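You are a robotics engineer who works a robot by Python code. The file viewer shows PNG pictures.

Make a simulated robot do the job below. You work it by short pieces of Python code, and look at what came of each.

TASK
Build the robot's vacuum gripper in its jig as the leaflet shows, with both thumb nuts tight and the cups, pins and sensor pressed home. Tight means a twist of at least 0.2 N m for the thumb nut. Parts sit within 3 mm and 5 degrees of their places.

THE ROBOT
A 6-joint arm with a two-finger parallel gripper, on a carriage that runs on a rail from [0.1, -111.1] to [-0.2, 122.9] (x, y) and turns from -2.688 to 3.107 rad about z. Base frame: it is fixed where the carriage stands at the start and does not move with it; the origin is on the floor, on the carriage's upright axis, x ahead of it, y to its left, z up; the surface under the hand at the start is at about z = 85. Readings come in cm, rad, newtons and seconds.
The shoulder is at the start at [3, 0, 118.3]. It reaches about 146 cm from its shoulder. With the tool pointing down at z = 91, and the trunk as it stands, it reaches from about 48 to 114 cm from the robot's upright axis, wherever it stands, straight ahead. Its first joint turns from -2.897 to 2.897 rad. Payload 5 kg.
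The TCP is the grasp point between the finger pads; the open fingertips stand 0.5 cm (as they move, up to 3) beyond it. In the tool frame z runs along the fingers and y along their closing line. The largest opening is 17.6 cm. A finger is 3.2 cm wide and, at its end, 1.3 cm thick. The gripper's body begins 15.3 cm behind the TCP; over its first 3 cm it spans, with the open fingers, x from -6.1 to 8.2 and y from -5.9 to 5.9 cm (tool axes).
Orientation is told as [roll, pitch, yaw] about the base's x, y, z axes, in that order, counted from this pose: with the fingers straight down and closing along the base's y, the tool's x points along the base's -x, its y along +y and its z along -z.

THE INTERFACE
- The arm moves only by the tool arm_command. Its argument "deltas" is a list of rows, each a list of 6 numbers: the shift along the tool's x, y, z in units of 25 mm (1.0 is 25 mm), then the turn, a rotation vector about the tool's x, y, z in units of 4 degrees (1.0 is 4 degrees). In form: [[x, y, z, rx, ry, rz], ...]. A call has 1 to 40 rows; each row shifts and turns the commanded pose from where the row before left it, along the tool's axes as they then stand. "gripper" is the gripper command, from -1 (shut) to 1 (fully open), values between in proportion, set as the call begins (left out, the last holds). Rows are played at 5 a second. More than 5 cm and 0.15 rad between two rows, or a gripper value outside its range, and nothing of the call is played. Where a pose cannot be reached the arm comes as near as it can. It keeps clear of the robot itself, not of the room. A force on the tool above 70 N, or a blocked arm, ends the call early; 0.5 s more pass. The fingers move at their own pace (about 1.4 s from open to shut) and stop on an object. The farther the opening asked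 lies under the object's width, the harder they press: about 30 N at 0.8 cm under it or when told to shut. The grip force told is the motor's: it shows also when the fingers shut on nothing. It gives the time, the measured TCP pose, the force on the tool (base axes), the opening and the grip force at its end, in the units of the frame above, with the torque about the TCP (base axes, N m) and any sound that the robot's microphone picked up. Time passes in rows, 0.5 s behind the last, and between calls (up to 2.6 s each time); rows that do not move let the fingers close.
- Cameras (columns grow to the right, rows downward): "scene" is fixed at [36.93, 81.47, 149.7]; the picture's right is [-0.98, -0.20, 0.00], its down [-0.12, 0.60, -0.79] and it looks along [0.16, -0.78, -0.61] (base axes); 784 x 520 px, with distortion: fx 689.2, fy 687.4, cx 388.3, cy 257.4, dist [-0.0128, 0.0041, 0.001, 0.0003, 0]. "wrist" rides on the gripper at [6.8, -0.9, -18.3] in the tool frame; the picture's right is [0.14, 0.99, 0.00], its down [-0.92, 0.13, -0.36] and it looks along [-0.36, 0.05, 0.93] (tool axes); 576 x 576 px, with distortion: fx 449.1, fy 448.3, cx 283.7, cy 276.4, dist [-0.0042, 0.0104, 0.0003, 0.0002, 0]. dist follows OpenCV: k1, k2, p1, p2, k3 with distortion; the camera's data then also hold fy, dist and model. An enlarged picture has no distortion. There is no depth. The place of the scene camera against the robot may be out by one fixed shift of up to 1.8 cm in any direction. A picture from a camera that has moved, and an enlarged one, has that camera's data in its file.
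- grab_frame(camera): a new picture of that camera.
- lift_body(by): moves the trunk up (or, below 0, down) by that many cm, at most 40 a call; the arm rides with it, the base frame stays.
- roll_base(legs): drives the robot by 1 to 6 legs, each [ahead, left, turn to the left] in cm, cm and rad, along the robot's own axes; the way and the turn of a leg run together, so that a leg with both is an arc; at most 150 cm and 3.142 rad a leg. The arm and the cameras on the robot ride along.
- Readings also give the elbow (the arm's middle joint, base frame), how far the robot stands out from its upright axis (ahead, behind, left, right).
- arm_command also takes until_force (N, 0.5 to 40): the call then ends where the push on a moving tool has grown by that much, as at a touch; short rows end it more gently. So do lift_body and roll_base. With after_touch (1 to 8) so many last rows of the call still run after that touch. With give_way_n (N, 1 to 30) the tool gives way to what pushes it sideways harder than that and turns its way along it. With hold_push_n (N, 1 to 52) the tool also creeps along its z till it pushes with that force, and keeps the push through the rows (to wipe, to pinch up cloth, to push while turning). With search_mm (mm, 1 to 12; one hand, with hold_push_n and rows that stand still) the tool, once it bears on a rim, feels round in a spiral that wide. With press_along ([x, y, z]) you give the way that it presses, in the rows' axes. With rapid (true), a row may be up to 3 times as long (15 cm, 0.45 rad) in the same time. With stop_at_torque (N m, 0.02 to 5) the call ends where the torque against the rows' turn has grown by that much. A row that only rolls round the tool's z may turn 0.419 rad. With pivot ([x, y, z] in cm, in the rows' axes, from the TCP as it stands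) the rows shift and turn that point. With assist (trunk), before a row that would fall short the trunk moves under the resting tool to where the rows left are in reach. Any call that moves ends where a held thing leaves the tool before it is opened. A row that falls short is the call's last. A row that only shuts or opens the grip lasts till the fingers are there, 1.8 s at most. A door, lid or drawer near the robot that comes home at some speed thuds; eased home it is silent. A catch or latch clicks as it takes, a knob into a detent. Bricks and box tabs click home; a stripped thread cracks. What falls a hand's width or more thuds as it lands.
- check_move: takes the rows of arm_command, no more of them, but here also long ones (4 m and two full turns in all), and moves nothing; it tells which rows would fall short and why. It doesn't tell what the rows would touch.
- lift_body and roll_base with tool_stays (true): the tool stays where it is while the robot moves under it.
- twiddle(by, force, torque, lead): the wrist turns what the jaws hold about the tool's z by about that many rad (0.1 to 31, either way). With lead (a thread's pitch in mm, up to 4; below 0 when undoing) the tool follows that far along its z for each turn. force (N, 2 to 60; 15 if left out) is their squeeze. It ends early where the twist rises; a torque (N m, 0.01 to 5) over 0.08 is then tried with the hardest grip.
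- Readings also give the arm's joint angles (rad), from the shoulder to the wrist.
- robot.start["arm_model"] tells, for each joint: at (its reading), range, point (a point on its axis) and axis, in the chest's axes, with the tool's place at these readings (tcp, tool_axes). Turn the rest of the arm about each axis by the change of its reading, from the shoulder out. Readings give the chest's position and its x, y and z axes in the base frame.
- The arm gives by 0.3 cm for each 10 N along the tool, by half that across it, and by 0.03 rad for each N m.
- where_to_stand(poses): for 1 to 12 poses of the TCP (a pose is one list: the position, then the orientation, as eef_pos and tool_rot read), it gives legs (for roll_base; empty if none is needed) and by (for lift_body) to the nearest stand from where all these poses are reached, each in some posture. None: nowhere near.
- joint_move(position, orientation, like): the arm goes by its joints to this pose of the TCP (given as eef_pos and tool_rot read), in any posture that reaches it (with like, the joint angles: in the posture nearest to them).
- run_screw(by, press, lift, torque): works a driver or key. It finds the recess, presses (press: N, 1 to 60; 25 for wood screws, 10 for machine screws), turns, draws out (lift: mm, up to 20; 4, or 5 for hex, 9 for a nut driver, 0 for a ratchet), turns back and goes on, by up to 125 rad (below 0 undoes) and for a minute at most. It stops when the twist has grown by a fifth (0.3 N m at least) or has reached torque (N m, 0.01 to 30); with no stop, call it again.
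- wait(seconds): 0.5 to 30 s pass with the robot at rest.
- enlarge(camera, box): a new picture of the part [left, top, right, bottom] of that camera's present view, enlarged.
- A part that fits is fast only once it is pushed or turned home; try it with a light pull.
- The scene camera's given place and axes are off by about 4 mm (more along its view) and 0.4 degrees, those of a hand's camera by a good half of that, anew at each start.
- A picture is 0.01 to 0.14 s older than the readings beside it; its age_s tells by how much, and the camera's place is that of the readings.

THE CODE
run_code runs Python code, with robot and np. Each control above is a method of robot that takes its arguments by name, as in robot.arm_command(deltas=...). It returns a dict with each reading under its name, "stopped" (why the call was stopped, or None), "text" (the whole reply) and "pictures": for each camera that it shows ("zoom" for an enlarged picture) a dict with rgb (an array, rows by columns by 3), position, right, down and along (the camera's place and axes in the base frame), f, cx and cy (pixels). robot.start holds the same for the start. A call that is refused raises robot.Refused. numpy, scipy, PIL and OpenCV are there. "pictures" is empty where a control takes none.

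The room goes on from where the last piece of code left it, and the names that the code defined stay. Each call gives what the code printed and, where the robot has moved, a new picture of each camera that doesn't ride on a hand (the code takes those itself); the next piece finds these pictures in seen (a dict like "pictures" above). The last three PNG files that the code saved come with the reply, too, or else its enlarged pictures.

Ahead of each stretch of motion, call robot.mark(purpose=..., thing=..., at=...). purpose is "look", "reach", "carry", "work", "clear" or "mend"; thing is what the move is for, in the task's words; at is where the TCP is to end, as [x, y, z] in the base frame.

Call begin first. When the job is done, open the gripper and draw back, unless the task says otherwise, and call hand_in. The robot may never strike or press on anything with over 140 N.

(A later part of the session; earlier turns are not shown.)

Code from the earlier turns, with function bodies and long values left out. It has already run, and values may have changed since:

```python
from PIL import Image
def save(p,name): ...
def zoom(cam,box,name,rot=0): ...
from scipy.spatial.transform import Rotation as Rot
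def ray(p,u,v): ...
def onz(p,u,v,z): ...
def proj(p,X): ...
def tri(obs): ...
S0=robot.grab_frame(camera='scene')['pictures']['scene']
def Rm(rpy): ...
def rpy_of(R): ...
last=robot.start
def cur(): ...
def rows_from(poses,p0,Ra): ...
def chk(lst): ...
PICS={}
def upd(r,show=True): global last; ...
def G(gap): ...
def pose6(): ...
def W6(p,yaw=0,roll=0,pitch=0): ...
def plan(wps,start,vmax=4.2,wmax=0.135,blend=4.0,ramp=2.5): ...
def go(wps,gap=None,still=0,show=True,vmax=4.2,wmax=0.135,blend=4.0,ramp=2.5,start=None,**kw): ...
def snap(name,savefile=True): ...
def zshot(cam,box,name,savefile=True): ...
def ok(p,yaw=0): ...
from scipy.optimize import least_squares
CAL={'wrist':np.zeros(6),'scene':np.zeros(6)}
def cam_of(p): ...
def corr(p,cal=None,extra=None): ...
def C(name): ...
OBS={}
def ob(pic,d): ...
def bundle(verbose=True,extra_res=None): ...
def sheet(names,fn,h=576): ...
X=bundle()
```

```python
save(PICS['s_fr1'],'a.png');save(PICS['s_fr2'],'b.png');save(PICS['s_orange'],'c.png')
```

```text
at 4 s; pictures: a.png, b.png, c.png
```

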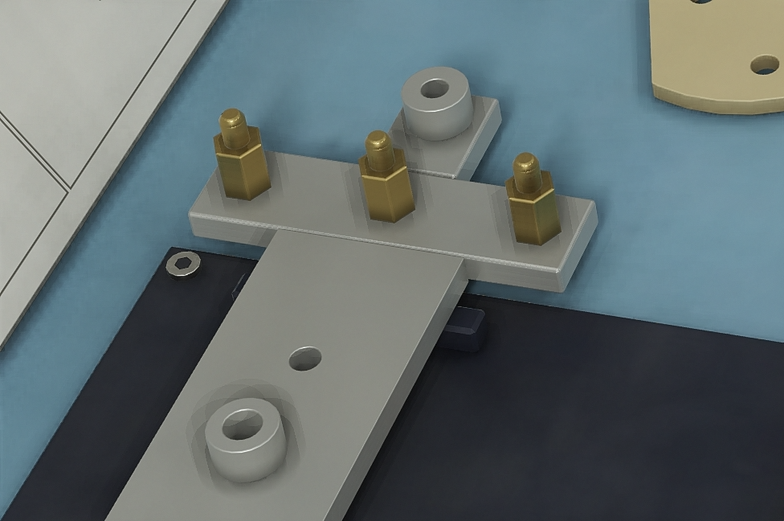

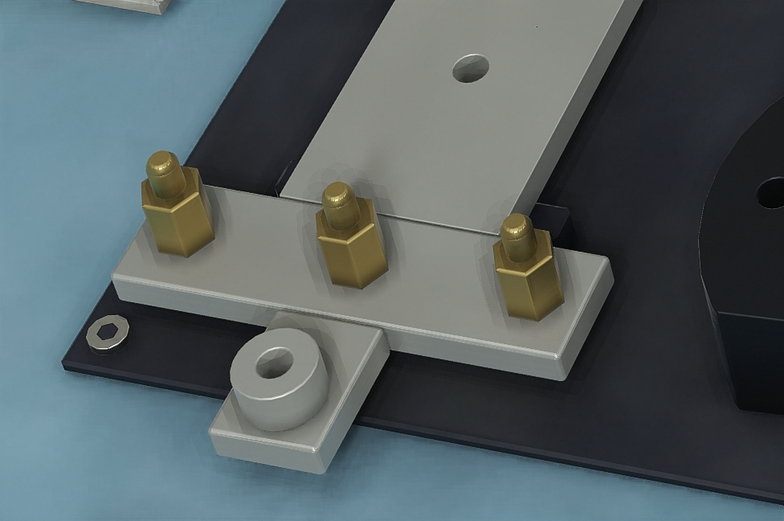

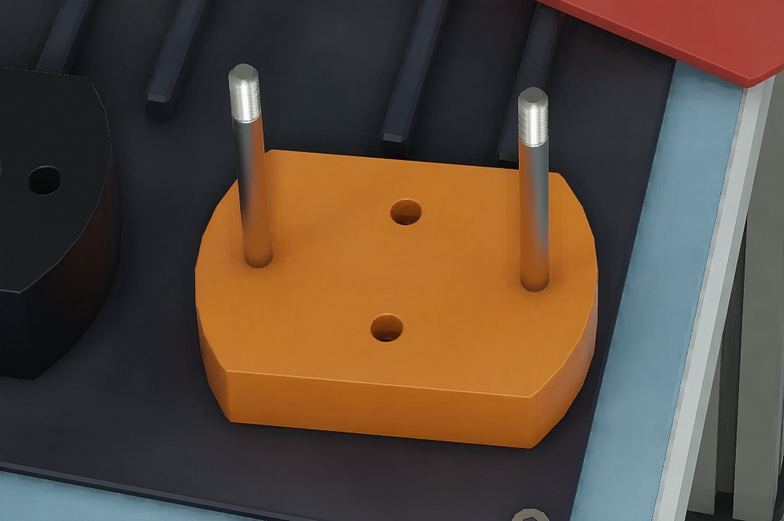

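```python
sheet(['w1_nuts','w1_sens'],'a.png');save(PICS['s_rack'],'b.png');save(PICS['s1_fing'],'c.png')
```

```text
at 4 s; pictures: a.png, b.png, c.png
```

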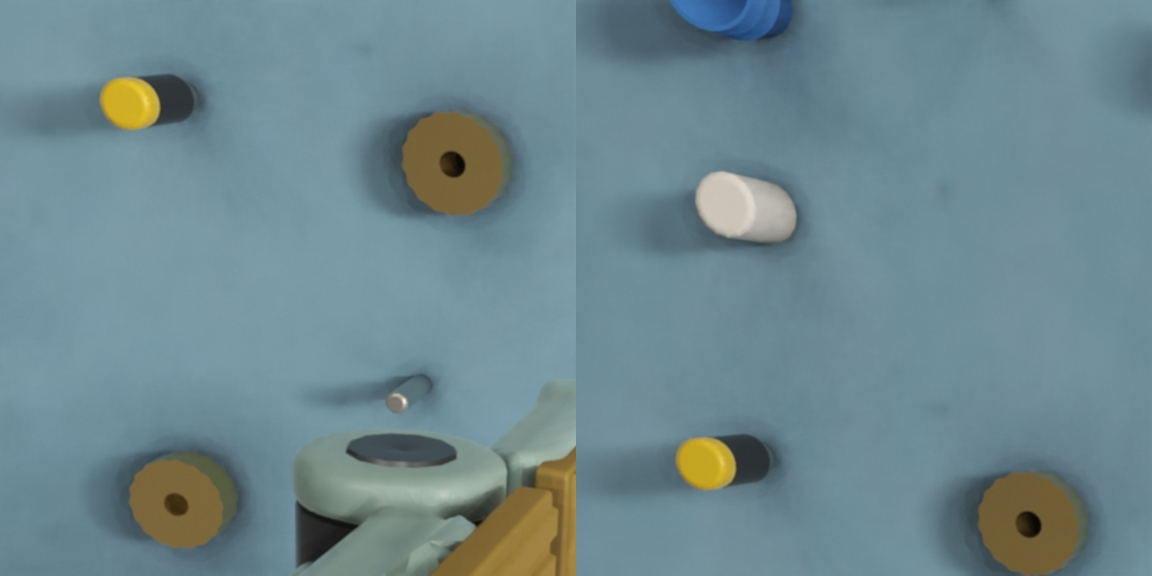

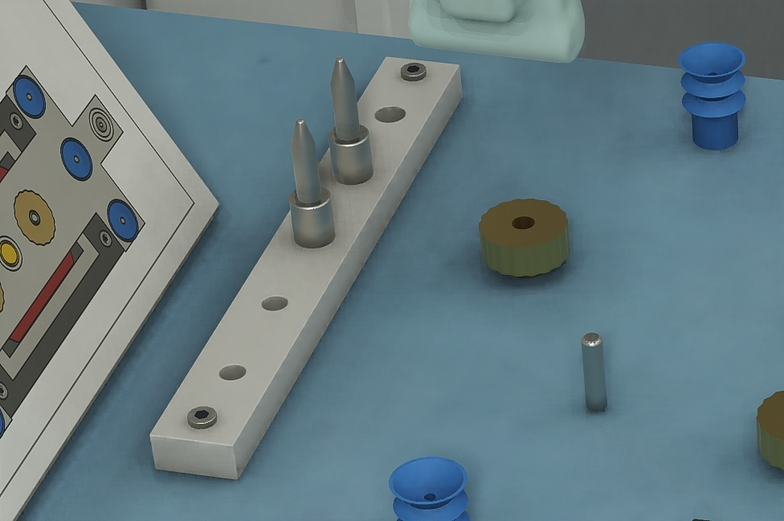

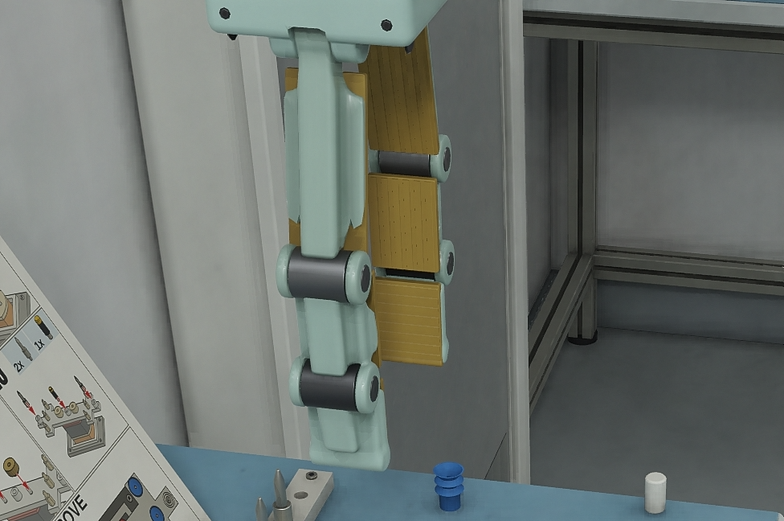

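```python
ob('w0_0',dict(nut1=(175.5,19),p2tip=(39,247),p1tip=(178,268),rh1=(379,296),rh2=(506,315)))
ob('w0_1',dict(rackscrew=(605-576,327.5),g1=(944.5-576,31),g4=(1066-576,63.5),cupAtop=(914.5-576,311)))
ob('w0_2',dict(fb1=(137,222.5),fh1=(426,269.5),fbc=(542,283.5),m1=(258.5,438),bA1=(285,78),bA2=(258,237),bA3=(231,386)))
ob('w0_3',dict(fbc=(639-576,283),fh2=(734-576,300),fb2=(1036-576,342.5),m2=(888.5-576,515),bB1=(991-576,173),bB2=(947-576,325),bB3=(906-576,470)))
ob('w1_fr1',dict(fb1=(122,233),bA3=(237,427)))
ob('w1_fr2',dict(fb2=(1076-576,355.5),bB1=(1034-576,209)))
ob('s_fr1',dict(fb1=(434.5,88.5),fh1=(305,358.5),fbc=(242.5,424.5),m1=(183,263.5),bA1=(526,159),bA2=(377,137),bA3=(231,115)))
ob('s_fr2',dict(fh2=(471,68.5),fb2=(274,363),m2=(107.5,331.5),bB1=(516,221),bB2=(336,190),bB3=(161,158)))
ob('w1_nuts',dict(nut2=(452.5,164),nut1=(176,504),dow1=(397,403),sens=(127,103)))
ob('s_rack',dict(nut1=(523,222.5),dow1=(592,338),p2tip=(340,60),p1tip=(300,122),rh1=(275,303),rh2=(233,372),rackscrew=(202,415)))
ob('s_gasket',dict(cupAtop=(84.5,171.5)))
ob('w1_red',dict(oh1=(526.5,327)))
ob('s_orange',dict(oh1=(406,211.5)))
X=bundle()
for k,v in X.items(): print(k,v)
zshot('wrist',[140,190,236,286],'f_l',False);zshot('wrist',[350,215,446,311],'f_r',False);sheet(['f_l','f_r'],'a.png')
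zshot('scene',[270,100,350,190],'f_s')
save(PICS['s_small'],'c.png')
```

```text
wrist [-0.01   0.029  0.01 ] [ 0.163 -0.119  0.132] sd [0.198 0.199 0.198] [0.108 0.204 0.114]
scene [ 1.196  0.301 -0.33 ] [-0.181 -0.109 -0.289] sd [0.328 0.341 0.271]
s_fr1 rms 0.18 max 0.3 fbc | s_fr2 rms 0.22 max 0.4 bB1 | s_gasket rms 0.17 max 0.4 rackscrew | s_jig rms 0.38 max 1.3 ic | s_orange rms 0.02 max 0.0 oh1 | s_rack rms 0.22 max 0.5 rh2 | s_red rms 0.11 max 0.3 r3 | w0_0 rms 0.17 max 0.4 rh2 | w0_1 rms 0.19 max 0.4 g1 | w0_2 rms 0.25 max 0.6 bA3 | w0_3 rms 0.55 max 1.5 bB1 | w1_fr1 rms 0.29 max 0.4 bA3 | w1_fr2 rms 0.70 max 0.9 bB1 | w1_gasket rms 0.13 max 0.3 g1 | w1_jig rms 0.49 max 1.8 ic | w1_nuts rms 0.22 max 0.3 dow1 | w1_red rms 0.13 max 0.3 r3 | 
stations [[ 0.002 -0.    -0.003  0.049 -0.065  0.129]
 [-0.002  0.     0.003 -0.092  0.143 -0.216]]
jA [51.737  4.465 85.947]
jB [51.696 16.551 85.924]
jC [58.584  4.482 85.923]
jD [58.549 16.566 85.894]
oa [51.535  5.491 86.455]
ob [51.507 15.516 86.387]
oc [58.767  5.496 86.403]
od [58.714 15.562 86.415]
ia [52.285  6.277 86.432]
ib [52.262 14.757 86.422]
ic [58.02   6.329 86.442]
id [57.974 14.81  86.398]
g1 [65.375 10.997 85.374]
g2 [63.268 16.443 85.376]
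g3 [62.963 13.195 85.357]
g4 [65.678 14.244 85.354]
rackscrew [73.797  2.581 86.21 ]
nut2 [57.647 -0.666 86.431]
r1 [47.809 25.943 86.712]
r2 [46.142 26.131 86.336]
r3 [43.797 26.397 85.799]
r4 [42.149 26.562 85.39 ]
nut1 [67.922 -8.092 86.385]
p2tip [73.825 -9.96  90.042]
p1tip [73.836 -6.562 90.007]
rh1 [73.784 -3.11  86.066]
rh2 [73.78   0.314 86.062]
cupAtop [72.265 11.095 87.651]
fb1 [69.704 21.322 87.779]
fh1 [69.676 29.289 86.784]
fbc [69.667 32.193 87.768]
m1 [74.521 25.87  85.346]
bA1 [66.061 24.324 89.019]
bA2 [69.695 24.358 89.019]
bA3 [73.317 24.355 89.004]
fh2 [69.646 35.122 86.781]
fb2 [69.646 43.064 87.762]
m2 [74.478 41.562 85.342]
bB1 [66.018 40.017 89.044]
bB2 [69.65  40.035 89.023]
bB3 [73.253 40.048 89.04 ]
dow1 [63.921 -1.732 87.287]
oh1 [48.646 35.734 87.065]
at 4 s; pictures: a.png, f_s.png, c.png
```

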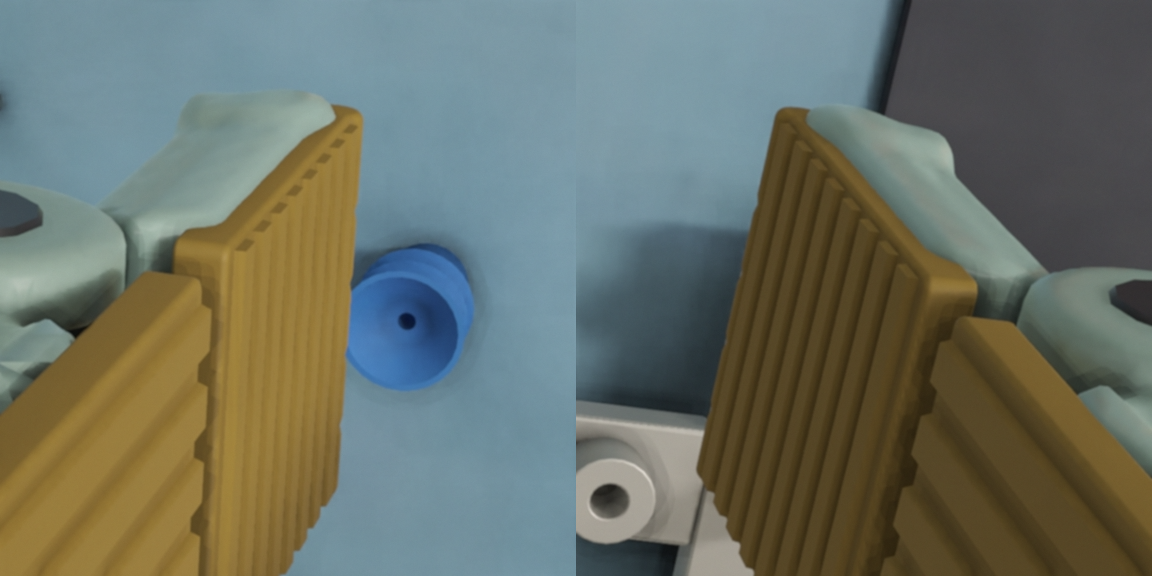

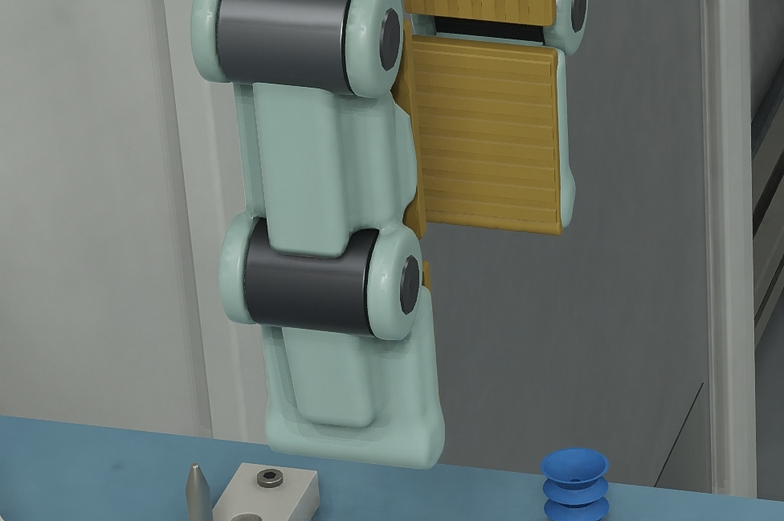

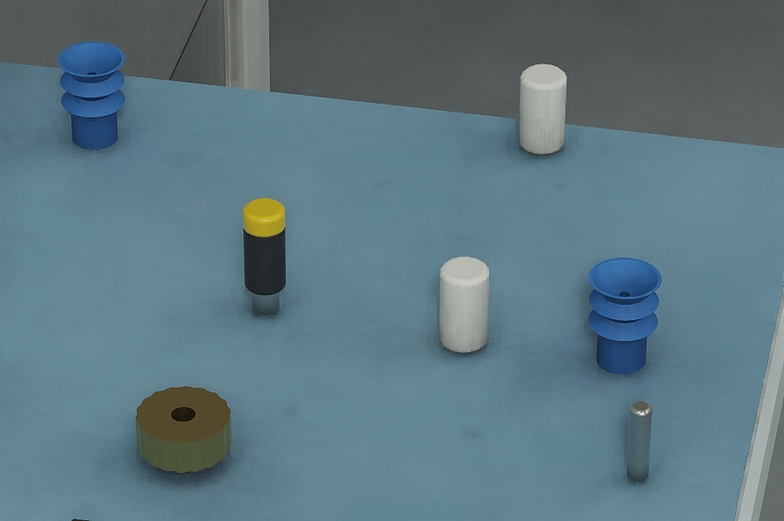

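```python
def totool(Xw,tcp): return Rm(tcp[3:]).T@(np.array(Xw)-tcp[:3])
def fromtool(x,tcp): return tcp[:3]+Rm(tcp[3:])@np.array(x,float)
def toolray(n,u,v):
    o,d=ray(C(n),u,v); t=PICS[n]['tcp']; return totool(o,t),Rm(t[3:]).T@d
def ontool(n,u,v,ax,val):
    o,d=toolray(n,u,v); return o+d*(val-o[ax])/d[ax]
Xf,e=tri([(C('f_l'),360,113),(C('f_s'),561,233)]); print(totool(Xf,pose6()),e)
for n,uv,s in [('f_l',(361,113),-1),('f_l',(338,492),-1),('f_r',(777-576,113),1),('f_r',(698-576,470),1),('f_l',(228,250),-1),('f_r',(929-576,275),1)]:
    print(n,ontool(n,*uv,1,s*4.32), ontool(n,*uv,2,2.0), ontool(n,*uv,2,2.5))
c=C('s_orange')
zt=87.06
for k,uv in dict(h1=(406,211.5),h2=(387,327),s1=(258.5,256),s2=(535,280),c1=(272,150),c2=(558,173),c3=(226,371),c4=(531,397)).items(): print(k,onz(c,*uv,zt))
def height(c,uvtop,xy):
    o,d=ray(c,*uvtop); t=((np.array(xy)-o[:2])@d[:2])/(d[:2]@d[:2]); return o+t*d
print(height(c,(243.5,73),onz(c,258.5,256,zt)[:2]),height(c,(533,97),onz(c,535,280,zt)[:2]),height(c,(531,447),onz(c,531,397,zt)[:2]))
```

```text
[ 1.83  -4.298  2.555] [np.float64(0.055508035652968545), np.float64(0.05550803565297423)]
f_l [ 1.717 -4.32   2.791] [ 1.91  -4.195  2.   ] [ 1.788 -4.274  2.5  ]
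f_l [-1.606 -4.32   3.015] [-1.202 -4.161  2.   ] [-1.401 -4.24   2.5  ]
f_r [1.927 4.32  1.865] [1.894 4.356 2.   ] [1.771 4.488 2.5  ]
f_r [-1.089  4.32   1.83 ] [-1.156  4.365  2.   ] [-1.354  4.497  2.5  ]
f_l [ 1.915 -4.32  -2.027] [ 0.69  -5.145  2.   ] [ 0.538 -5.247  2.5  ]
f_r [ 2.11  4.32 -2.51] [0.752 5.842 2.   ] [0.602 6.011 2.5  ]
h1 [48.648 35.73  87.06 ]
h2 [48.333 38.623 87.06 ]
s1 [51.406 37.481 87.06 ]
s2 [45.593 36.855 87.06 ]
c1 [51.872 34.767 87.06 ]
c2 [45.694 34.072 87.06 ]
c3 [51.286 40.333 87.06 ]
c4 [45.069 39.635 87.06 ]
[51.412 37.483 92.976] [45.618 36.861 92.977] [45.074 39.636 85.331]
at 4 s; pictures: none, as the robot has not moved
```

```python
def go(wps,gap=None,still=0,show=True,vmax=4.2,wmax=0.135,blend=4.0,ramp=2.5,start=None,dry=False,**kw):
    st=pose6() if start is None else start
    Q=plan(wps,st,vmax,wmax,blend,ramp)
    rows=rows_from([(q[:3],Rm(q[3:])) for q in Q],st[:3],Rm(st[3:]))+[[0.]*6]*still
    t=robot.check_move(deltas=rows)['text']
    if dry: print(len(rows),t); return Q
    if not t.startswith('every'): raise RuntimeError('not moved: '+t)
    a=dict(deltas=rows,**kw)
    if gap is not None: a['gripper']=G(gap)
    r=upd(robot.arm_command(**a),show)
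    if show: print('    err',(pose6()-Q[-1]).round(3))
    return r
robot.mark(purpose='reach',thing='orange base with studs',at=[48.45,37.15,89])
go([W6((48.45,37.15,98),0.107)],gap=7.6)
snap('w2')
c=C('w2'); print(proj(c,[48.49,37.17,87.06]))
def zat(cam,Xw,half,name,savefile=True,ref=None):
    if cam=='wrist':
        p=robot.grab_frame(camera='wrist')['pictures']['wrist']; p['cam']='wrist'; c=corr(p); Wd,Hd=576,576; hh=half
    else: c=C('s0'); Wd,Hd=784,520; hh=half*520/784
    u,v=proj(c,Xw)[0]; u=np.clip(u,half,Wd-half); v=np.clip(v,hh,Hd-hh)
    return zshot(cam,[u-half,v-hh,u+half,v+hh],name,savefile)
zat('wrist',[48.49,37.17,88],100,'w2_or')
zat('wrist',[59.1,37.2,88],80,'w2_black')
zat('wrist',[45.5,26.2,86.3],90,'w2_red',False)
```

```text
Traceback (most recent call last):
  File "code16", line 15, in <module>
    go([W6((48.45,37.15,98),0.107)],gap=7.6)
    ~~^^^^^^^^^^^^^^^^^^^^^^^^^^^^^^^^^^^^^^
  File "code16", line 8, in go
    if not t.startswith('every'): raise RuntimeError('not moved: '+t)
                                  ^^^^^^^^^^^^^^^^^^^^^^^^^^^^^^^^^^^
RuntimeError: not moved: would fall short: row 1, 2, 3, 4, 5, 6, 7, 8, 9, 10 (row 1: the arm would meet the robot's body; short by 0.4 cm and 0.0 rad; another posture of the arm reaches the last pose; with assist the robot looks for a place from which the rows are in reach)
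at 4 s; pictures: scene
```

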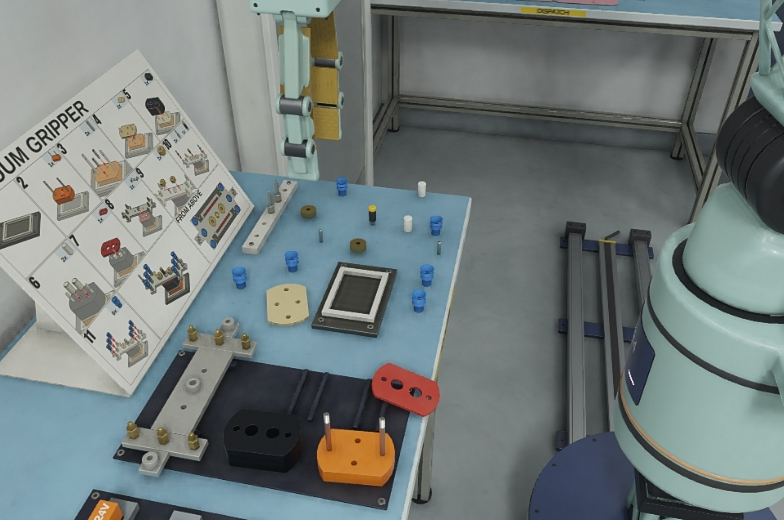

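```python
def okv(p,yaw=0):
    t=chk([((66,12,100),0),((66,p[1],p[2]),yaw),(p,yaw)]); return '.' if t.startswith('every') else ('B' if 'body' in t else 'J')
xs=(43,45,47,49,52,55,58,61)
print(xs)
for y in (-18,-3,10,26,37):
    for z in (88,94,98,102,106,110):
        print(y,z,' '.join(okv((x,y,z)) for x in xs))
```

```text
(43, 45, 47, 49, 52, 55, 58, 61)
-18 88 . . . . . . . .
-18 94 . . . . . . . .
-18 98 . . . . . . . .
-18 102 . . . . . . . .
-18 106 . . . . . . . .
-18 110 . . . . . . . .
-3 88 J . . . . . . .
-3 94 . . . . . . . .
-3 98 . . . . . . . .
-3 102 . . . . . . . .
-3 106 . . . . . . . .
-3 110 . . . . . . . .
10 88 J . . . . . . .
10 94 . . . . . . . .
10 98 B B . . . . . .
10 102 B B B B . . . .
10 106 B B B B B . . .
10 110 B B B B B B . .
26 88 . . . . . . . .
26 94 . . . . . . . .
26 98 B B B . . . . .
26 102 B B B B . . . .
26 106 B B B B B B . .
26 110 B B B B B B . .
37 88 . . . . . . . .
37 94 . . . . . . . .
37 98 B B B . . . . .
37 102 B B B B . . . .
37 106 B B B B B . . .
37 110 B B B B B B . .
at 4 s; pictures: scene
```

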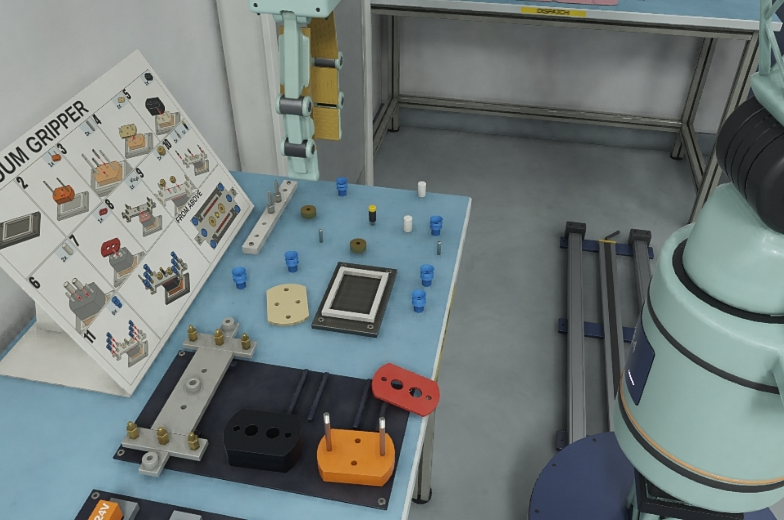

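```python
def zat(cam,Xw,half,name,savefile=True):
    if cam=='wrist':
        p=robot.grab_frame(camera='wrist')['pictures']['wrist']; p['cam']='wrist'; c=corr(p); Wd,Hd=576,576; hh=half
    else: c=C('s0'); Wd,Hd=784,520; hh=half*520/784
    u,v=proj(c,Xw)[0]; u=np.clip(u,half,Wd-half); v=np.clip(v,hh,Hd-hh)
    return zshot(cam,[u-half,v-hh,u+half,v+hh],name,savefile)
robot.mark(purpose='reach',thing='orange base with studs',at=[48.45,37.15,89])
go([W6((55.5,32,101),0.08),W6((48.4,37.1,96.5),0.107)],gap=7.6,blend=8)
snap('w2')
zat('wrist',[48.49,37.17,88],110,'w2_or')
zat('wrist',[59.1,37.2,88],80,'w2_black')
zat('wrist',[45.5,26.2,86.3],90,'w2_red',False)
```

```text
t 6.5 pos [48.61, 37.15, 96.55] rot [-0.002, 0.004, 0.106] F [-1.0, 0.4, 0.3] T [-0.06, -0.1, 0.0] gap 7.55 gf 0.0 stop None
    ["joints allow a turn about the tool's z of: [2.443, -3.491]"]
    err [ 0.21   0.05   0.05  -0.002  0.004 -0.001]
at 6 s; pictures: scene, w2.png, w2_or.png, w2_black.png
```

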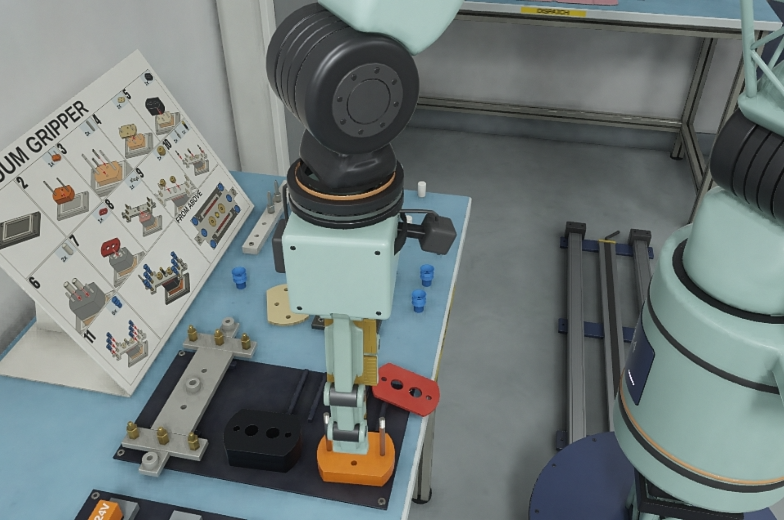

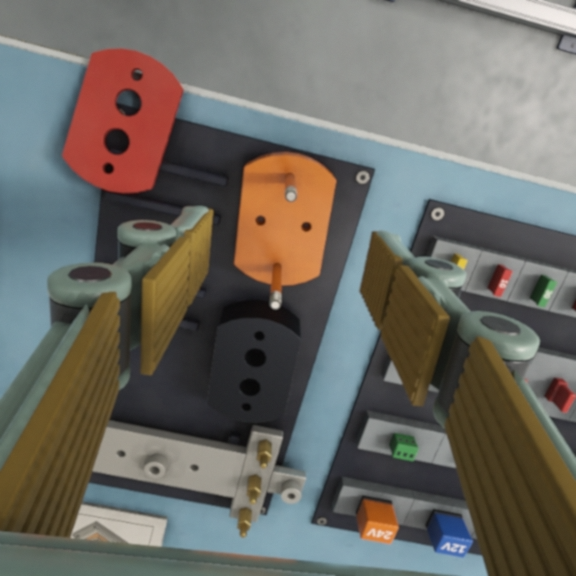

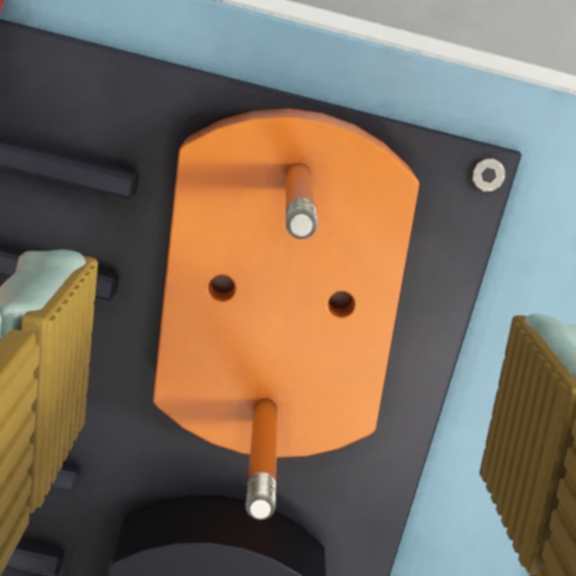

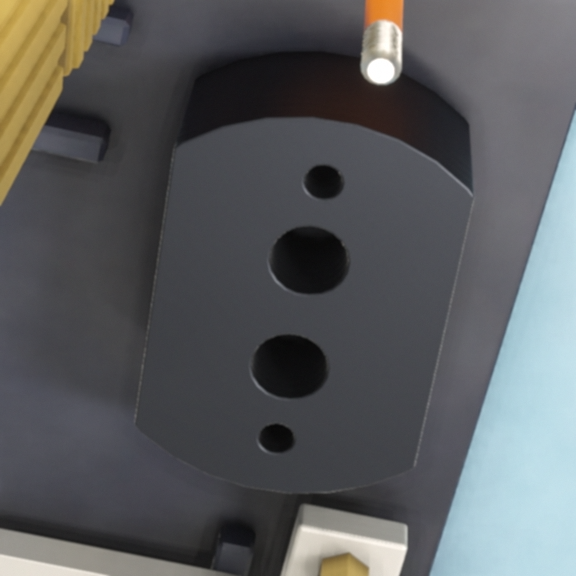

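```python
def camT(p):
    Rc=np.stack([p['right'],p['down'],p['along']],1).astype(float); return np.array(p['position'],float),Rc
for n in ('w0','w1','w2','w2_or','w2_red'):
    o,Rc=camT(PICS[n]); t=PICS[n]['tcp']; print(n,totool(o,t),(Rm(t[3:]).T@Rc).round(4).ravel())
r=robot.grab_frame(camera='wrist'); print({k:v for k,v in r.items() if k!='pictures'})
zat('wrist',[69.6,37.5,87],125,'w2_fr',False)
sheet(['w2_red','w2_fr'],'a.png'); save(PICS['s_black'],'b.png')
zat('scene',[48.5,37.2,92],70,'s2_or')
```

```text
w0 [  6.76  -1.08 -18.32] [ 0.14  -0.922 -0.36   0.99   0.13   0.051 -0.001 -0.364  0.931]
w1 [  6.885  -0.99  -18.261] [ 0.139 -0.923 -0.357  0.99   0.13   0.05   0.    -0.361  0.933]
w2 [  6.785  -0.922 -18.361] [ 0.139 -0.922 -0.36   0.99   0.13   0.049  0.002 -0.364  0.931]
w2_or [  6.785  -0.922 -18.361] [ 0.139 -0.922 -0.36   0.99   0.13   0.049  0.002 -0.364  0.931]
w2_red [  6.785  -0.922 -18.361] [ 0.139 -0.922 -0.36   0.99   0.13   0.049  0.002 -0.364  0.931]
{'stopped': None, 'text': 'taken', 'taken': ''}
at 6 s; pictures: a.png, b.png, s2_or.png
```

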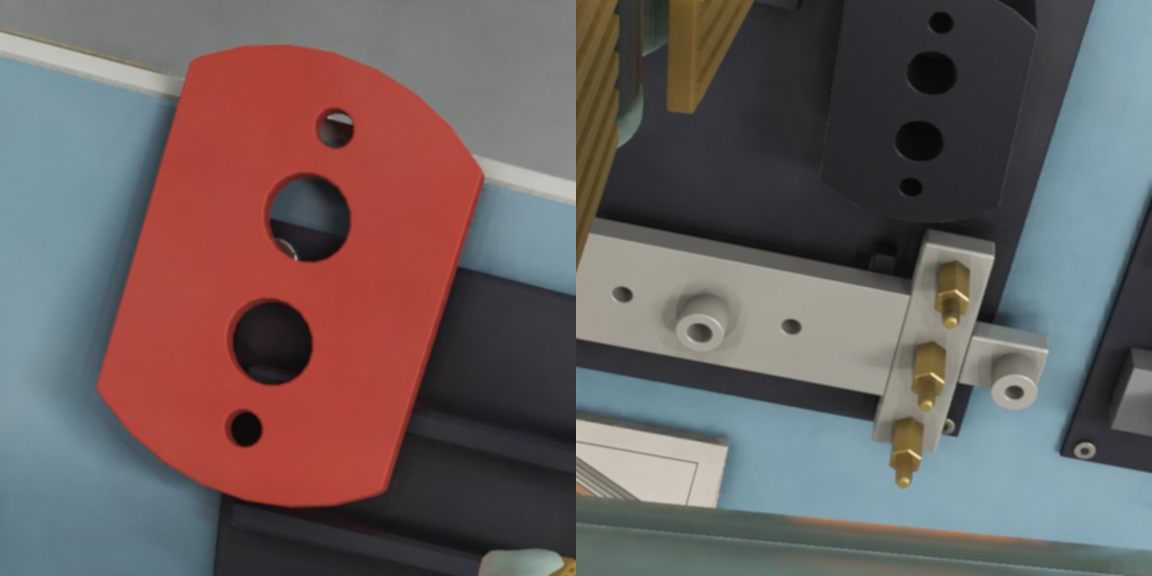

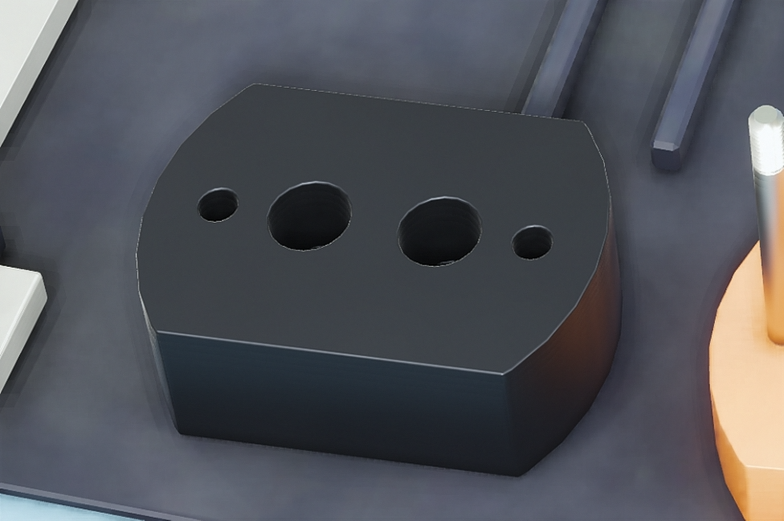

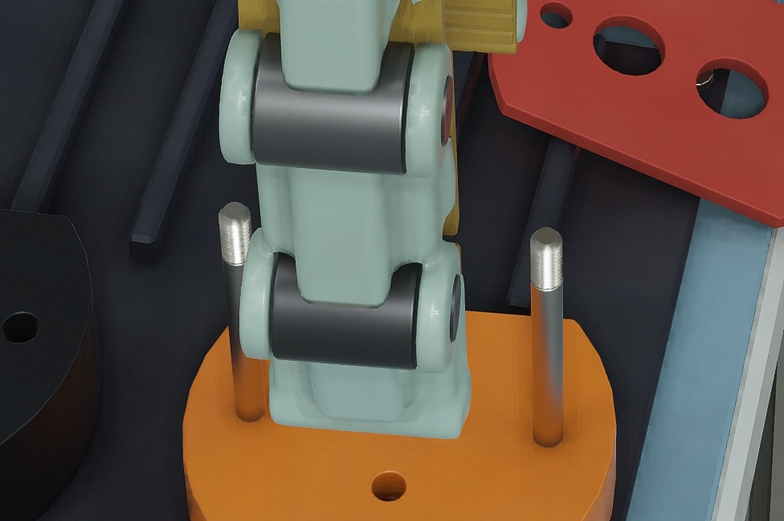

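```python
MP=[]
def add_mount(p,t):
    o,Rc=camT(p); MP.append((totool(o,t),Rm(t[3:]).T@Rc))
for n in ('w0','w1','w2'): add_mount(PICS[n],PICS[n]['tcp'])
MO=np.array([6.8,-0.93,-18.3]); MR=Rot.from_matrix([m[1] for m in MP]).mean().as_matrix()
def tcp_of(p):
    o,Rc=camT(p); R=Rot.from_matrix(Rc@MR.T).as_matrix(); return np.r_[o-R@MO,rpy_of(R)]
for n,p in PICS.items():
    if cam_of(p)=='wrist': p['tcp']=tcp_of(p)
for n in ('w0','w1','w2'): print(n,PICS[n]['tcp'].round(4))
ob('w2_or',dict(oh1=(222,287),oh2=(342,304),os1=(260.5,509),os2=(301,224),oc1=(154,402),oc2=(179,152),oc3=(376,432),oc4=(419,184)))
ob('s_orange',dict(oh2=(387,327),os1=(243.5,71),os2=(533,95),oc1=(272,150),oc2=(558,173),oc3=(226,371),oc4=(531,397)))
ob('w2_black',dict(k1=(276.5,438.5),k2=(289.5,366.5),k3=(309,260),k4=(324,181.5),kc1=(135,424),kc2=(175,148),kc3=(414,467),kc4=(473,195)))
ob('s_black',dict(k1=(218,204.5),k2=(309.5,216),k3=(440,231.5),k4=(532.5,242),kc1=(252,84),kc2=(583,122),kc3=(157,331),kc4=(504,374)))
ob('w2_red',dict(r1=(244,428),r2=(269.5,341),r3=(307.5,217.5),r4=(335,128),rc1=(98,386),rc2=(190,62),rc3=(383,490),rc4=(481,176)))
ob('s_red',dict(rc1=(284,88),rc2=(609,221),rc3=(183,311),rc4=(524,451)))
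ob('w2_fr',dict(fh1=(622.5-576,294.5),fbc=(700-576,331.5),fh2=(791.5-576,326.5),fb2=(1014.5-576,393)))
X=bundle()
for k,v in X.items():
    if k[0] in 'okrj' : print(k,v)
```

```text
w0 [ 80.649  18.624 121.218   0.001  -0.001   0.001]
w1 [ 58.995  12.527 111.416  -0.     -0.001  -0.   ]
w2 [48.647 37.142 96.618 -0.003  0.003  0.105]
wrist [0.176 0.044 0.017] [ 0.069 -0.168  0.338] sd [0.218 0.196 0.197] [0.091 0.108 0.086]
scene [0.715 0.114 0.049] [-0.241  0.035 -0.056] sd [0.254 0.249 0.242]
s_black rms 0.32 max 0.7 kc1 | s_fr1 rms 0.24 max 0.4 fbc | s_fr2 rms 0.19 max 0.3 bB1 | s_gasket rms 0.20 max 0.5 cupAtop | s_jig rms 0.38 max 1.4 ic | s_orange rms 0.46 max 1.0 oc2 | s_rack rms 0.26 max 0.7 rh2 | s_red rms 0.56 max 1.4 rc4 | w0_0 rms 0.21 max 0.5 rh2 | w0_1 rms 0.21 max 0.4 cupAtop | w0_2 rms 0.26 max 0.5 fb1 | w0_3 rms 0.54 max 1.6 bB1 | w1_fr1 rms 0.44 max 0.6 bA3 | w1_fr2 rms 0.79 max 1.0 bB1 | w1_gasket rms 0.13 max 0.3 g1 | w1_jig rms 0.48 max 1.9 ic | w1_nuts rms 0.18 max 0.4 dow1 | w1_red rms 0.25 max 0.5 r3 | w2_black rms 0.33 max 0.8 kc1 | w2_fr rms 0.36 max 0.7 fb2 | w2_or rms 0.50 max 1.1 oc2 | w2_red rms 0.55 max 1.5 rc4 | 
stations [[-0.016 -0.    -0.005 -0.161  0.81   0.384]
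 [ 0.03   0.015 -0.001  1.146 -2.528 -0.178]
 [-0.009 -0.015  0.006 -1.032  0.59  -0.373]]
jA [51.906  4.808 86.307]
jB [51.917 16.793 86.3  ]
jC [58.697  4.795 86.293]
jD [58.713 16.783 86.283]
oa [51.708  5.826 86.812]
ob [51.724 15.767 86.757]
oc [58.882  5.8   86.771]
od [58.872 15.785 86.799]
rackscrew [73.778  2.848 86.599]
r1 [48.096 26.121 87.082]
r2 [46.444 26.305 86.705]
r3 [44.124 26.58  86.169]
r4 [42.488 26.757 85.759]
rh1 [73.745 -2.809 86.439]
rh2 [73.754  0.595 86.446]
oh1 [48.964 35.835 87.45 ]
oh2 [48.665 38.736 87.508]
os1 [51.71  37.576 93.427]
os2 [45.957 36.976 93.401]
oc1 [52.188 34.845 87.441]
oc2 [46.067 34.191 87.437]
oc3 [51.621 40.402 87.497]
oc4 [45.458 39.742 87.489]
k1 [62.083 37.816 88.648]
k2 [60.395 37.713 88.632]
k3 [57.995 37.569 88.638]
k4 [56.297 37.477 88.667]
kc1 [62.514 35.043 88.548]
kc2 [56.269 34.692 88.634]
kc3 [62.103 40.6   88.649]
kc4 [55.919 40.212 88.639]
rc1 [47.982 23.343 87.047]
rc2 [41.989 23.977 85.602]
rc3 [48.6   28.892 87.221]
rc4 [42.62  29.549 85.843]
at 6 s; pictures: none, as the robot has not moved
```

```python
zshot('wrist',[150,190,246,286],'f2_l',False);zshot('wrist',[340,215,436,311],'f2_r',False)
for n in ('f2_l','f2_r'): PICS[n]['tcp']=tcp_of(PICS[n])
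sheet(['f2_l','f2_r'],'a.png')
import inspect
SP,SR=0.045,0.0015
def bundle(verbose=True,extra_res=None):
    keys=[k for k in OBS if len({tuple(np.round(PICS[n]['position'],1)) for n in OBS[k]})>=2]
    stations=sorted({tuple(np.round(PICS[n]['position'],2)) for k in keys for n in OBS[k] if cam_of(PICS[n])=='wrist'})
    X0=[tri([(C(n),*uv) for n,uv in OBS[k].items()])[0] for k in keys]
    x0=np.r_[CAL['wrist'],CAL['scene'],np.zeros(6*len(stations)),np.ravel(X0)]
    names=sorted({n for k in keys for n in OBS[k]})
    idx={n:[i for i,k in enumerate(keys) if n in OBS[k]] for n in names}
    uvs={n:np.array([OBS[keys[i]][n] for i in idx[n]],float) for n in names}
    ns=len(stations)
    def res(x,det=False):
        cal={'wrist':x[:6],'scene':x[6:12]}; E=x[12:12+6*ns].reshape(-1,6); X=x[12+6*ns:].reshape(-1,3)
        out=[x[:3]/0.2,x[3:6]/0.004,x[6:9]/1.2,x[9:12]/0.007,(E[:,:3]/SP).ravel(),(E[:,3:]/SR).ravel()]; D={}
        for n in names:
            p=PICS[n]; e=E[stations.index(tuple(np.round(p['position'],2)))] if cam_of(p)=='wrist' else None
            r=proj(corr(p,cal,e),X[idx[n]])-uvs[n]; D[n]=r
            out.append(r.ravel()/(0.6 if p['f']>800 else 0.5))
        if extra_res: out.append(np.array(extra_res(dict(zip(keys,X)),cal)))
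        return D if det else np.concatenate(out)
    s=least_squares(res,x0,loss='soft_l1',f_scale=2.5,x_scale='jac')
    CAL['wrist']=s.x[:6].copy();CAL['scene']=s.x[6:12].copy()
    X=dict(zip(keys,s.x[12+6*ns:].reshape(-1,3)))
    for st,e in zip(stations,s.x[12:12+6*ns].reshape(-1,6)): STN[st]=e
    cov=np.linalg.pinv(s.jac.T@s.jac); sd=np.sqrt(np.diag(cov))
    if verbose:
        print('wrist',CAL['wrist'][:3],np.degrees(CAL['wrist'][3:]),'sd',sd[:3],np.degrees(sd[3:6]));print('scene',CAL['scene'][:3],np.degrees(CAL['scene'][3:]),'sd',sd[6:9])
        for n,r in res(s.x,True).items():
            if np.abs(r).max()>1.2: print(n,'rms %.2f max %.1f'%(np.sqrt((r**2).mean()),np.abs(r).max()),keys[idx[n][np.abs(r).max(1).argmax()]],end=' | ')
        print(); print('stations',s.x[12:12+6*ns].reshape(-1,6)*[1,1,1,1000,1000,1000])
    return X
STN={}
def C(name):
    p=PICS[name]; return corr(p,None,STN.get(tuple(np.round(p['position'],2))) if cam_of(p)=='wrist' else None)
def toolray(n,u,v,cal=None):
    p=PICS[n]; o,d=ray(corr(p,cal),u,v); t=tcp_of(p); return totool(o,t),Rm(t[3:]).T@d
def flat(X,cal):
    g=[['g1','g2','g3','g4'],['jA','jB','jC','jD'],['m1','m2'],['fb1','fbc','fb2'],['k1','k2','k3','k4'],['os1','os2'],['oh1','oh2'],['nut1','nut2'],['rh1','rh2'],['fh1','fh2']]
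    out=[]
    for a in g:
        z=np.array([X[k][2] for k in a]); out+=list((z-z.mean())/0.015)
    return out
X=bundle(extra_res=flat)
for k in 'jA jD g1 m1 oh1 oh2 os1 os2 k1 k4 r1 r4 fb1 fb2 nut1'.split(): print(k,X[k])
```

```text
wrist [0.064 0.026 0.006] [ 0.033 -0.148  0.265] sd [0.196 0.195 0.197] [0.095 0.09  0.113]
scene [0.8   0.135 0.156] [-0.166 -0.022 -0.079] sd [0.247 0.214 0.242]
s_jig rms 0.38 max 1.3 ic | s_red rms 0.55 max 1.4 rc4 | w0_3 rms 0.55 max 1.7 bB1 | w1_jig rms 0.49 max 1.8 ic | w2_red rms 0.55 max 1.5 rc4 | 
stations [[-0.03  -0.003 -0.008 -0.964  1.013  0.614]
 [ 0.053  0.02  -0.007  1.29  -2.224 -0.228]
 [-0.018 -0.016  0.016 -0.521  0.935 -1.1  ]]
jA [51.946  4.705 86.354]
jD [58.73  16.686 86.344]
g1 [65.477 11.146 85.832]
m1 [74.585 25.865 85.842]
oh1 [48.967 35.712 87.478]
oh2 [48.671 38.601 87.494]
os1 [51.713 37.455 93.424]
os2 [45.958 36.852 93.413]
k1 [62.077 37.708 88.668]
k4 [56.299 37.358 88.673]
r1 [48.113 25.999 87.109]
r4 [42.508 26.627 85.783]
fb1 [69.795 21.367 88.235]
fb2 [69.805 42.926 88.241]
nut1 [67.933 -7.768 86.855]
at 6 s; pictures: a.png
```

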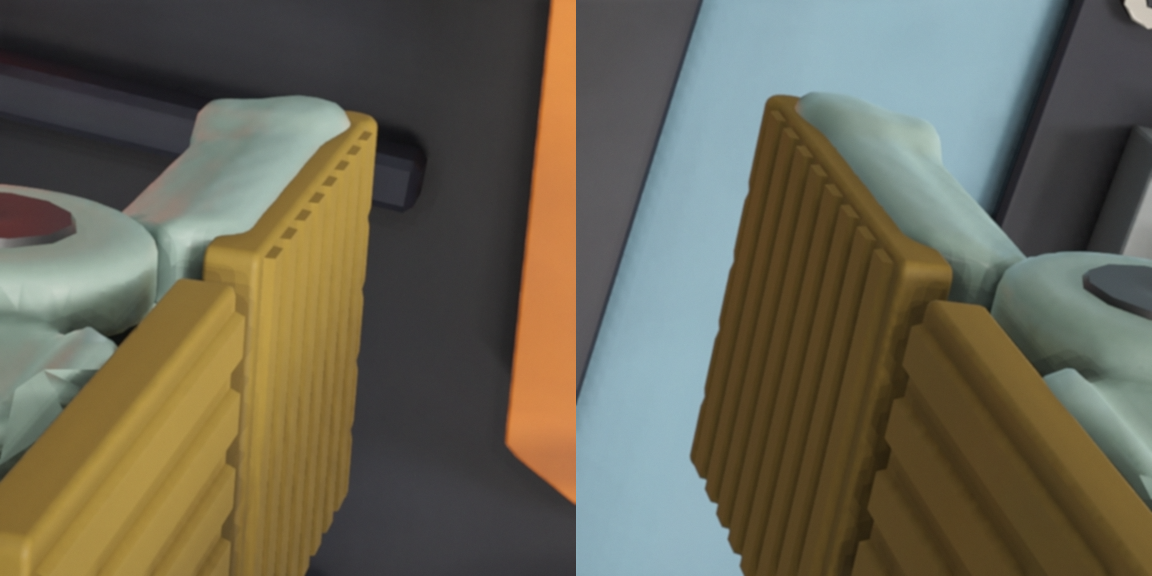

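```python
def st_tcp(n):
    p=PICS[n]; e=STN.get(tuple(np.round(p['position'],2)),np.zeros(6)); t=tcp_of(p)
    Q=Rot.from_rotvec(e[3:]).as_matrix(); o=np.array(p['position'])
    return np.r_[o+e[:3]+Q@(t[:3]-o),rpy_of(Q@Rm(t[3:]))]
t2=st_tcp('w2'); print(t2)
Xf,e=tri([(C('f2_l'),377,120),(C('s2_or'),516,51)]); print(Xf,totool(Xf,t2),e)
Xf,e=tri([(C('f_l'),361,113),(C('f_s'),561,233)]); print(Xf,totool(Xf,st_tcp('w1')),e)
for z in (2.3,2.6):
  print(z,[ontool(n,*uv,2,z).round(2) for n,uv in [('f2_l',(377,120)),('f2_l',(346,497)),('f2_r',(767-576,101)),('f2_r',(691-576,458))]])
oc=(X['os1']+X['os2']+X['oh1']+X['oh2'])/4; d=X['os1']-X['os2']; print(oc,np.arctan2(d[1],d[0]),totool([oc[0],oc[1],87.48],t2))
```

```text
[48.598 37.125 96.601 -0.004  0.004  0.106]
[47.283 33.429 94.329] [ 1.689 -3.527  2.293] [np.float64(0.00509551790411581), np.float64(0.005095517904122742)]
[ 57.399   8.456 109.121] [ 1.696 -4.117  2.294] [np.float64(0.025687793816613607), np.float64(0.025687793816603084)]
2.3 [array([ 1.69, -3.53,  2.3 ]), array([-1.47, -3.54,  2.3 ]), array([1.65, 4.02, 2.3 ]), array([-1.45,  4.02,  2.3 ])]
2.6 [array([ 1.62, -3.57,  2.6 ]), array([-1.59, -3.57,  2.6 ]), array([1.58, 4.09, 2.6 ]), array([-1.57,  4.1 ,  2.6 ])]
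[48.827 37.155 90.452] 0.10444553669551802 [-0.268  0.04   9.12 ]
at 6 s; pictures: none, as the robot has not moved
```

```python
def ontool(n,u,v,ax,val,cal=None):
    o,d=toolray(n,u,v,cal); return o+d*(val-o[ax])/d[ax]
FC=[('f2_l',(377,120)),('f2_l',(346,497)),('f2_r',(767-576,101)),('f2_r',(691-576,458))]
def flat(X,cal):
    g=[['g1','g2','g3','g4'],['jA','jB','jC','jD'],['m1','m2'],['fb1','fbc','fb2'],['k1','k2','k3','k4'],['os1','os2'],['oh1','oh2'],['nut1','nut2'],['rh1','rh2'],['fh1','fh2']]
    out=[]
    for a in g:
        z=np.array([X[k][2] for k in a]); out+=list((z-z.mean())/0.015)
    m=np.mean([ontool(n,*uv,2,2.3,cal) for n,uv in FC],0)
    return out+[m[0]/0.04,m[1]/0.03]
X=bundle(extra_res=flat)
t2=st_tcp('w2'); oc=(X['os1']+X['os2']+X['oh1']+X['oh2'])/4; oc[2]=(X['oh1'][2]+X['oh2'][2])/2
print(t2,oc,X['jA'],X['g1'])
tgt=W6((oc[0],oc[1],oc[2]-1.0+2.35),0.1045)
go([tgt],start=t2,vmax=3)
def here(name=None):
    p=robot.grab_frame(camera='wrist')['pictures']['wrist']; p['cam']='wrist'; add_mount(p,pose6()); p['tcp']=tcp_of(p); p['gap']=last['finger_gap']
    if name: PICS[name]=p
    t=(p['tcp']*[1,1,1,2,2,2]+pose6())/[2,2,2,3,3,3]
    return t
t=here('w3'); print(t,t-tgt); save(PICS['w3'],'w3.png')
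zat('scene',[48.8,37.2,88],65,'s3_or')
```

```text
wrist [-0.178  0.086  0.01 ] [ 0.023 -0.177  0.291] sd [0.044 0.052 0.197] [0.094 0.088 0.112]
scene [ 0.714 -0.024  0.349] [-0.16  -0.    -0.054] sd [0.17  0.176 0.168]
s_jig rms 0.38 max 1.3 ic | s_red rms 0.55 max 1.4 rc4 | w0_3 rms 0.55 max 1.7 bB1 | w1_jig rms 0.49 max 1.9 ic | w2_red rms 0.55 max 1.5 rc4 | 
stations [[-0.032 -0.005 -0.01  -0.937  1.118  0.601]
 [ 0.054  0.024 -0.008  1.459 -2.224 -0.22 ]
 [-0.018 -0.018  0.018 -0.455  0.931 -1.063]]
[48.594 37.124 96.599 -0.004  0.004  0.106] [48.943 36.922 87.507] [52.043  4.473 86.378] [65.576 10.905 85.857]
t 7.9 pos [49.05, 37.0, 89.04] rot [0.006, 0.0, 0.105] F [0.0, 0.5, 5.6] T [-0.12, -0.09, -0.02] gap 7.55 gf 0.0 stop None
    ["joints allow a turn about the tool's z of: [2.443, -3.491]"]
    err [0.107 0.078 0.183 0.006 0.    0.001]
[49.073 36.925 88.958  0.004  0.001  0.106] [0.13  0.003 0.101 0.004 0.001 0.002]
at 8 s; pictures: scene, w3.png, s3_or.png
```

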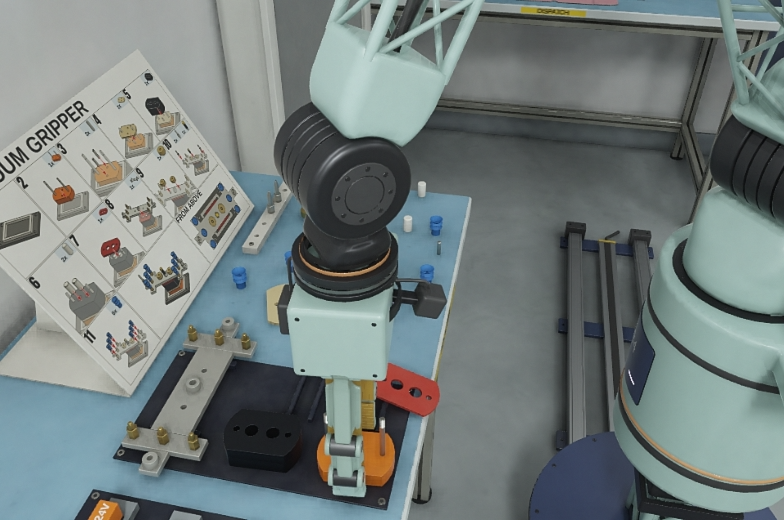

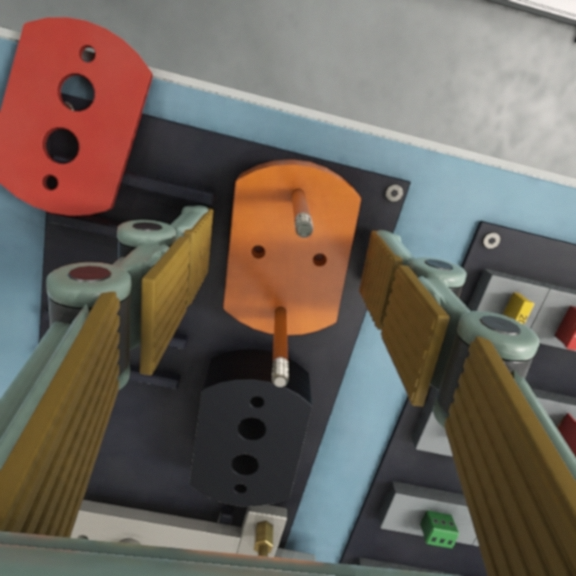

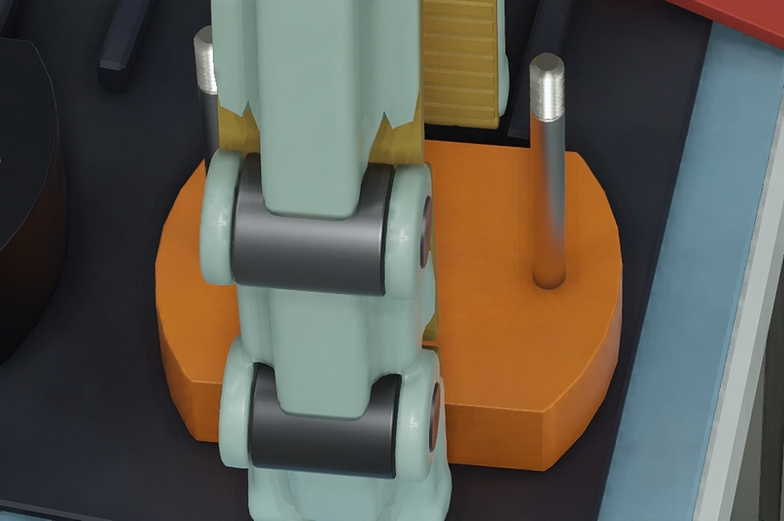

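```python
zat('wrist',[48.9,36.9,88],125,'w3_or',False)
zat('wrist',[45.5,26.2,86.3],105,'w3_red',False)
zat('wrist',[59.1,37.2,88],80,'w3_black',False)
def rel(d=(0,0,0),rv=(0,0,0),n=1,still=0,gap=None,show=True,**kw):
    R=Rm(pose6()[3:]); row=list(R.T@np.array(d,float)/2.5/n)+list(R.T@np.array(rv,float)/np.radians(4)/n)
    a=dict(deltas=[[float(x) for x in row]]*n+[[0.]*6]*still,**kw)
    if gap is not None: a['gripper']=G(gap)
    return upd(robot.arm_command(**a),show)
rel((0,0,0.12),still=3,gap=4.6)
t=here('w4'); print(t)
zat('wrist',[48.9,36.9,88],125,'w4_or')
zat('scene',[48.8,37.2,88],65,'s4_or')
sheet(['w3_or','w3_red','w3_black'],'a.png')
```

```text
t 8.8 pos [49.02, 36.99, 88.98] rot [0.002, 0.001, 0.108] F [0.6, -0.9, 2.0] T [-0.06, -0.03, -0.01] gap 5.59 gf 29.8 stop None
    ['mean force: [0.25, -0.07, 1.92]', "joints allow a turn about the tool's z of: [2.443, -3.491]"]
[49.057 36.921 89.07   0.001 -0.001  0.106]
at 9 s; pictures: scene, w4_or.png, s4_or.png, a.png
```

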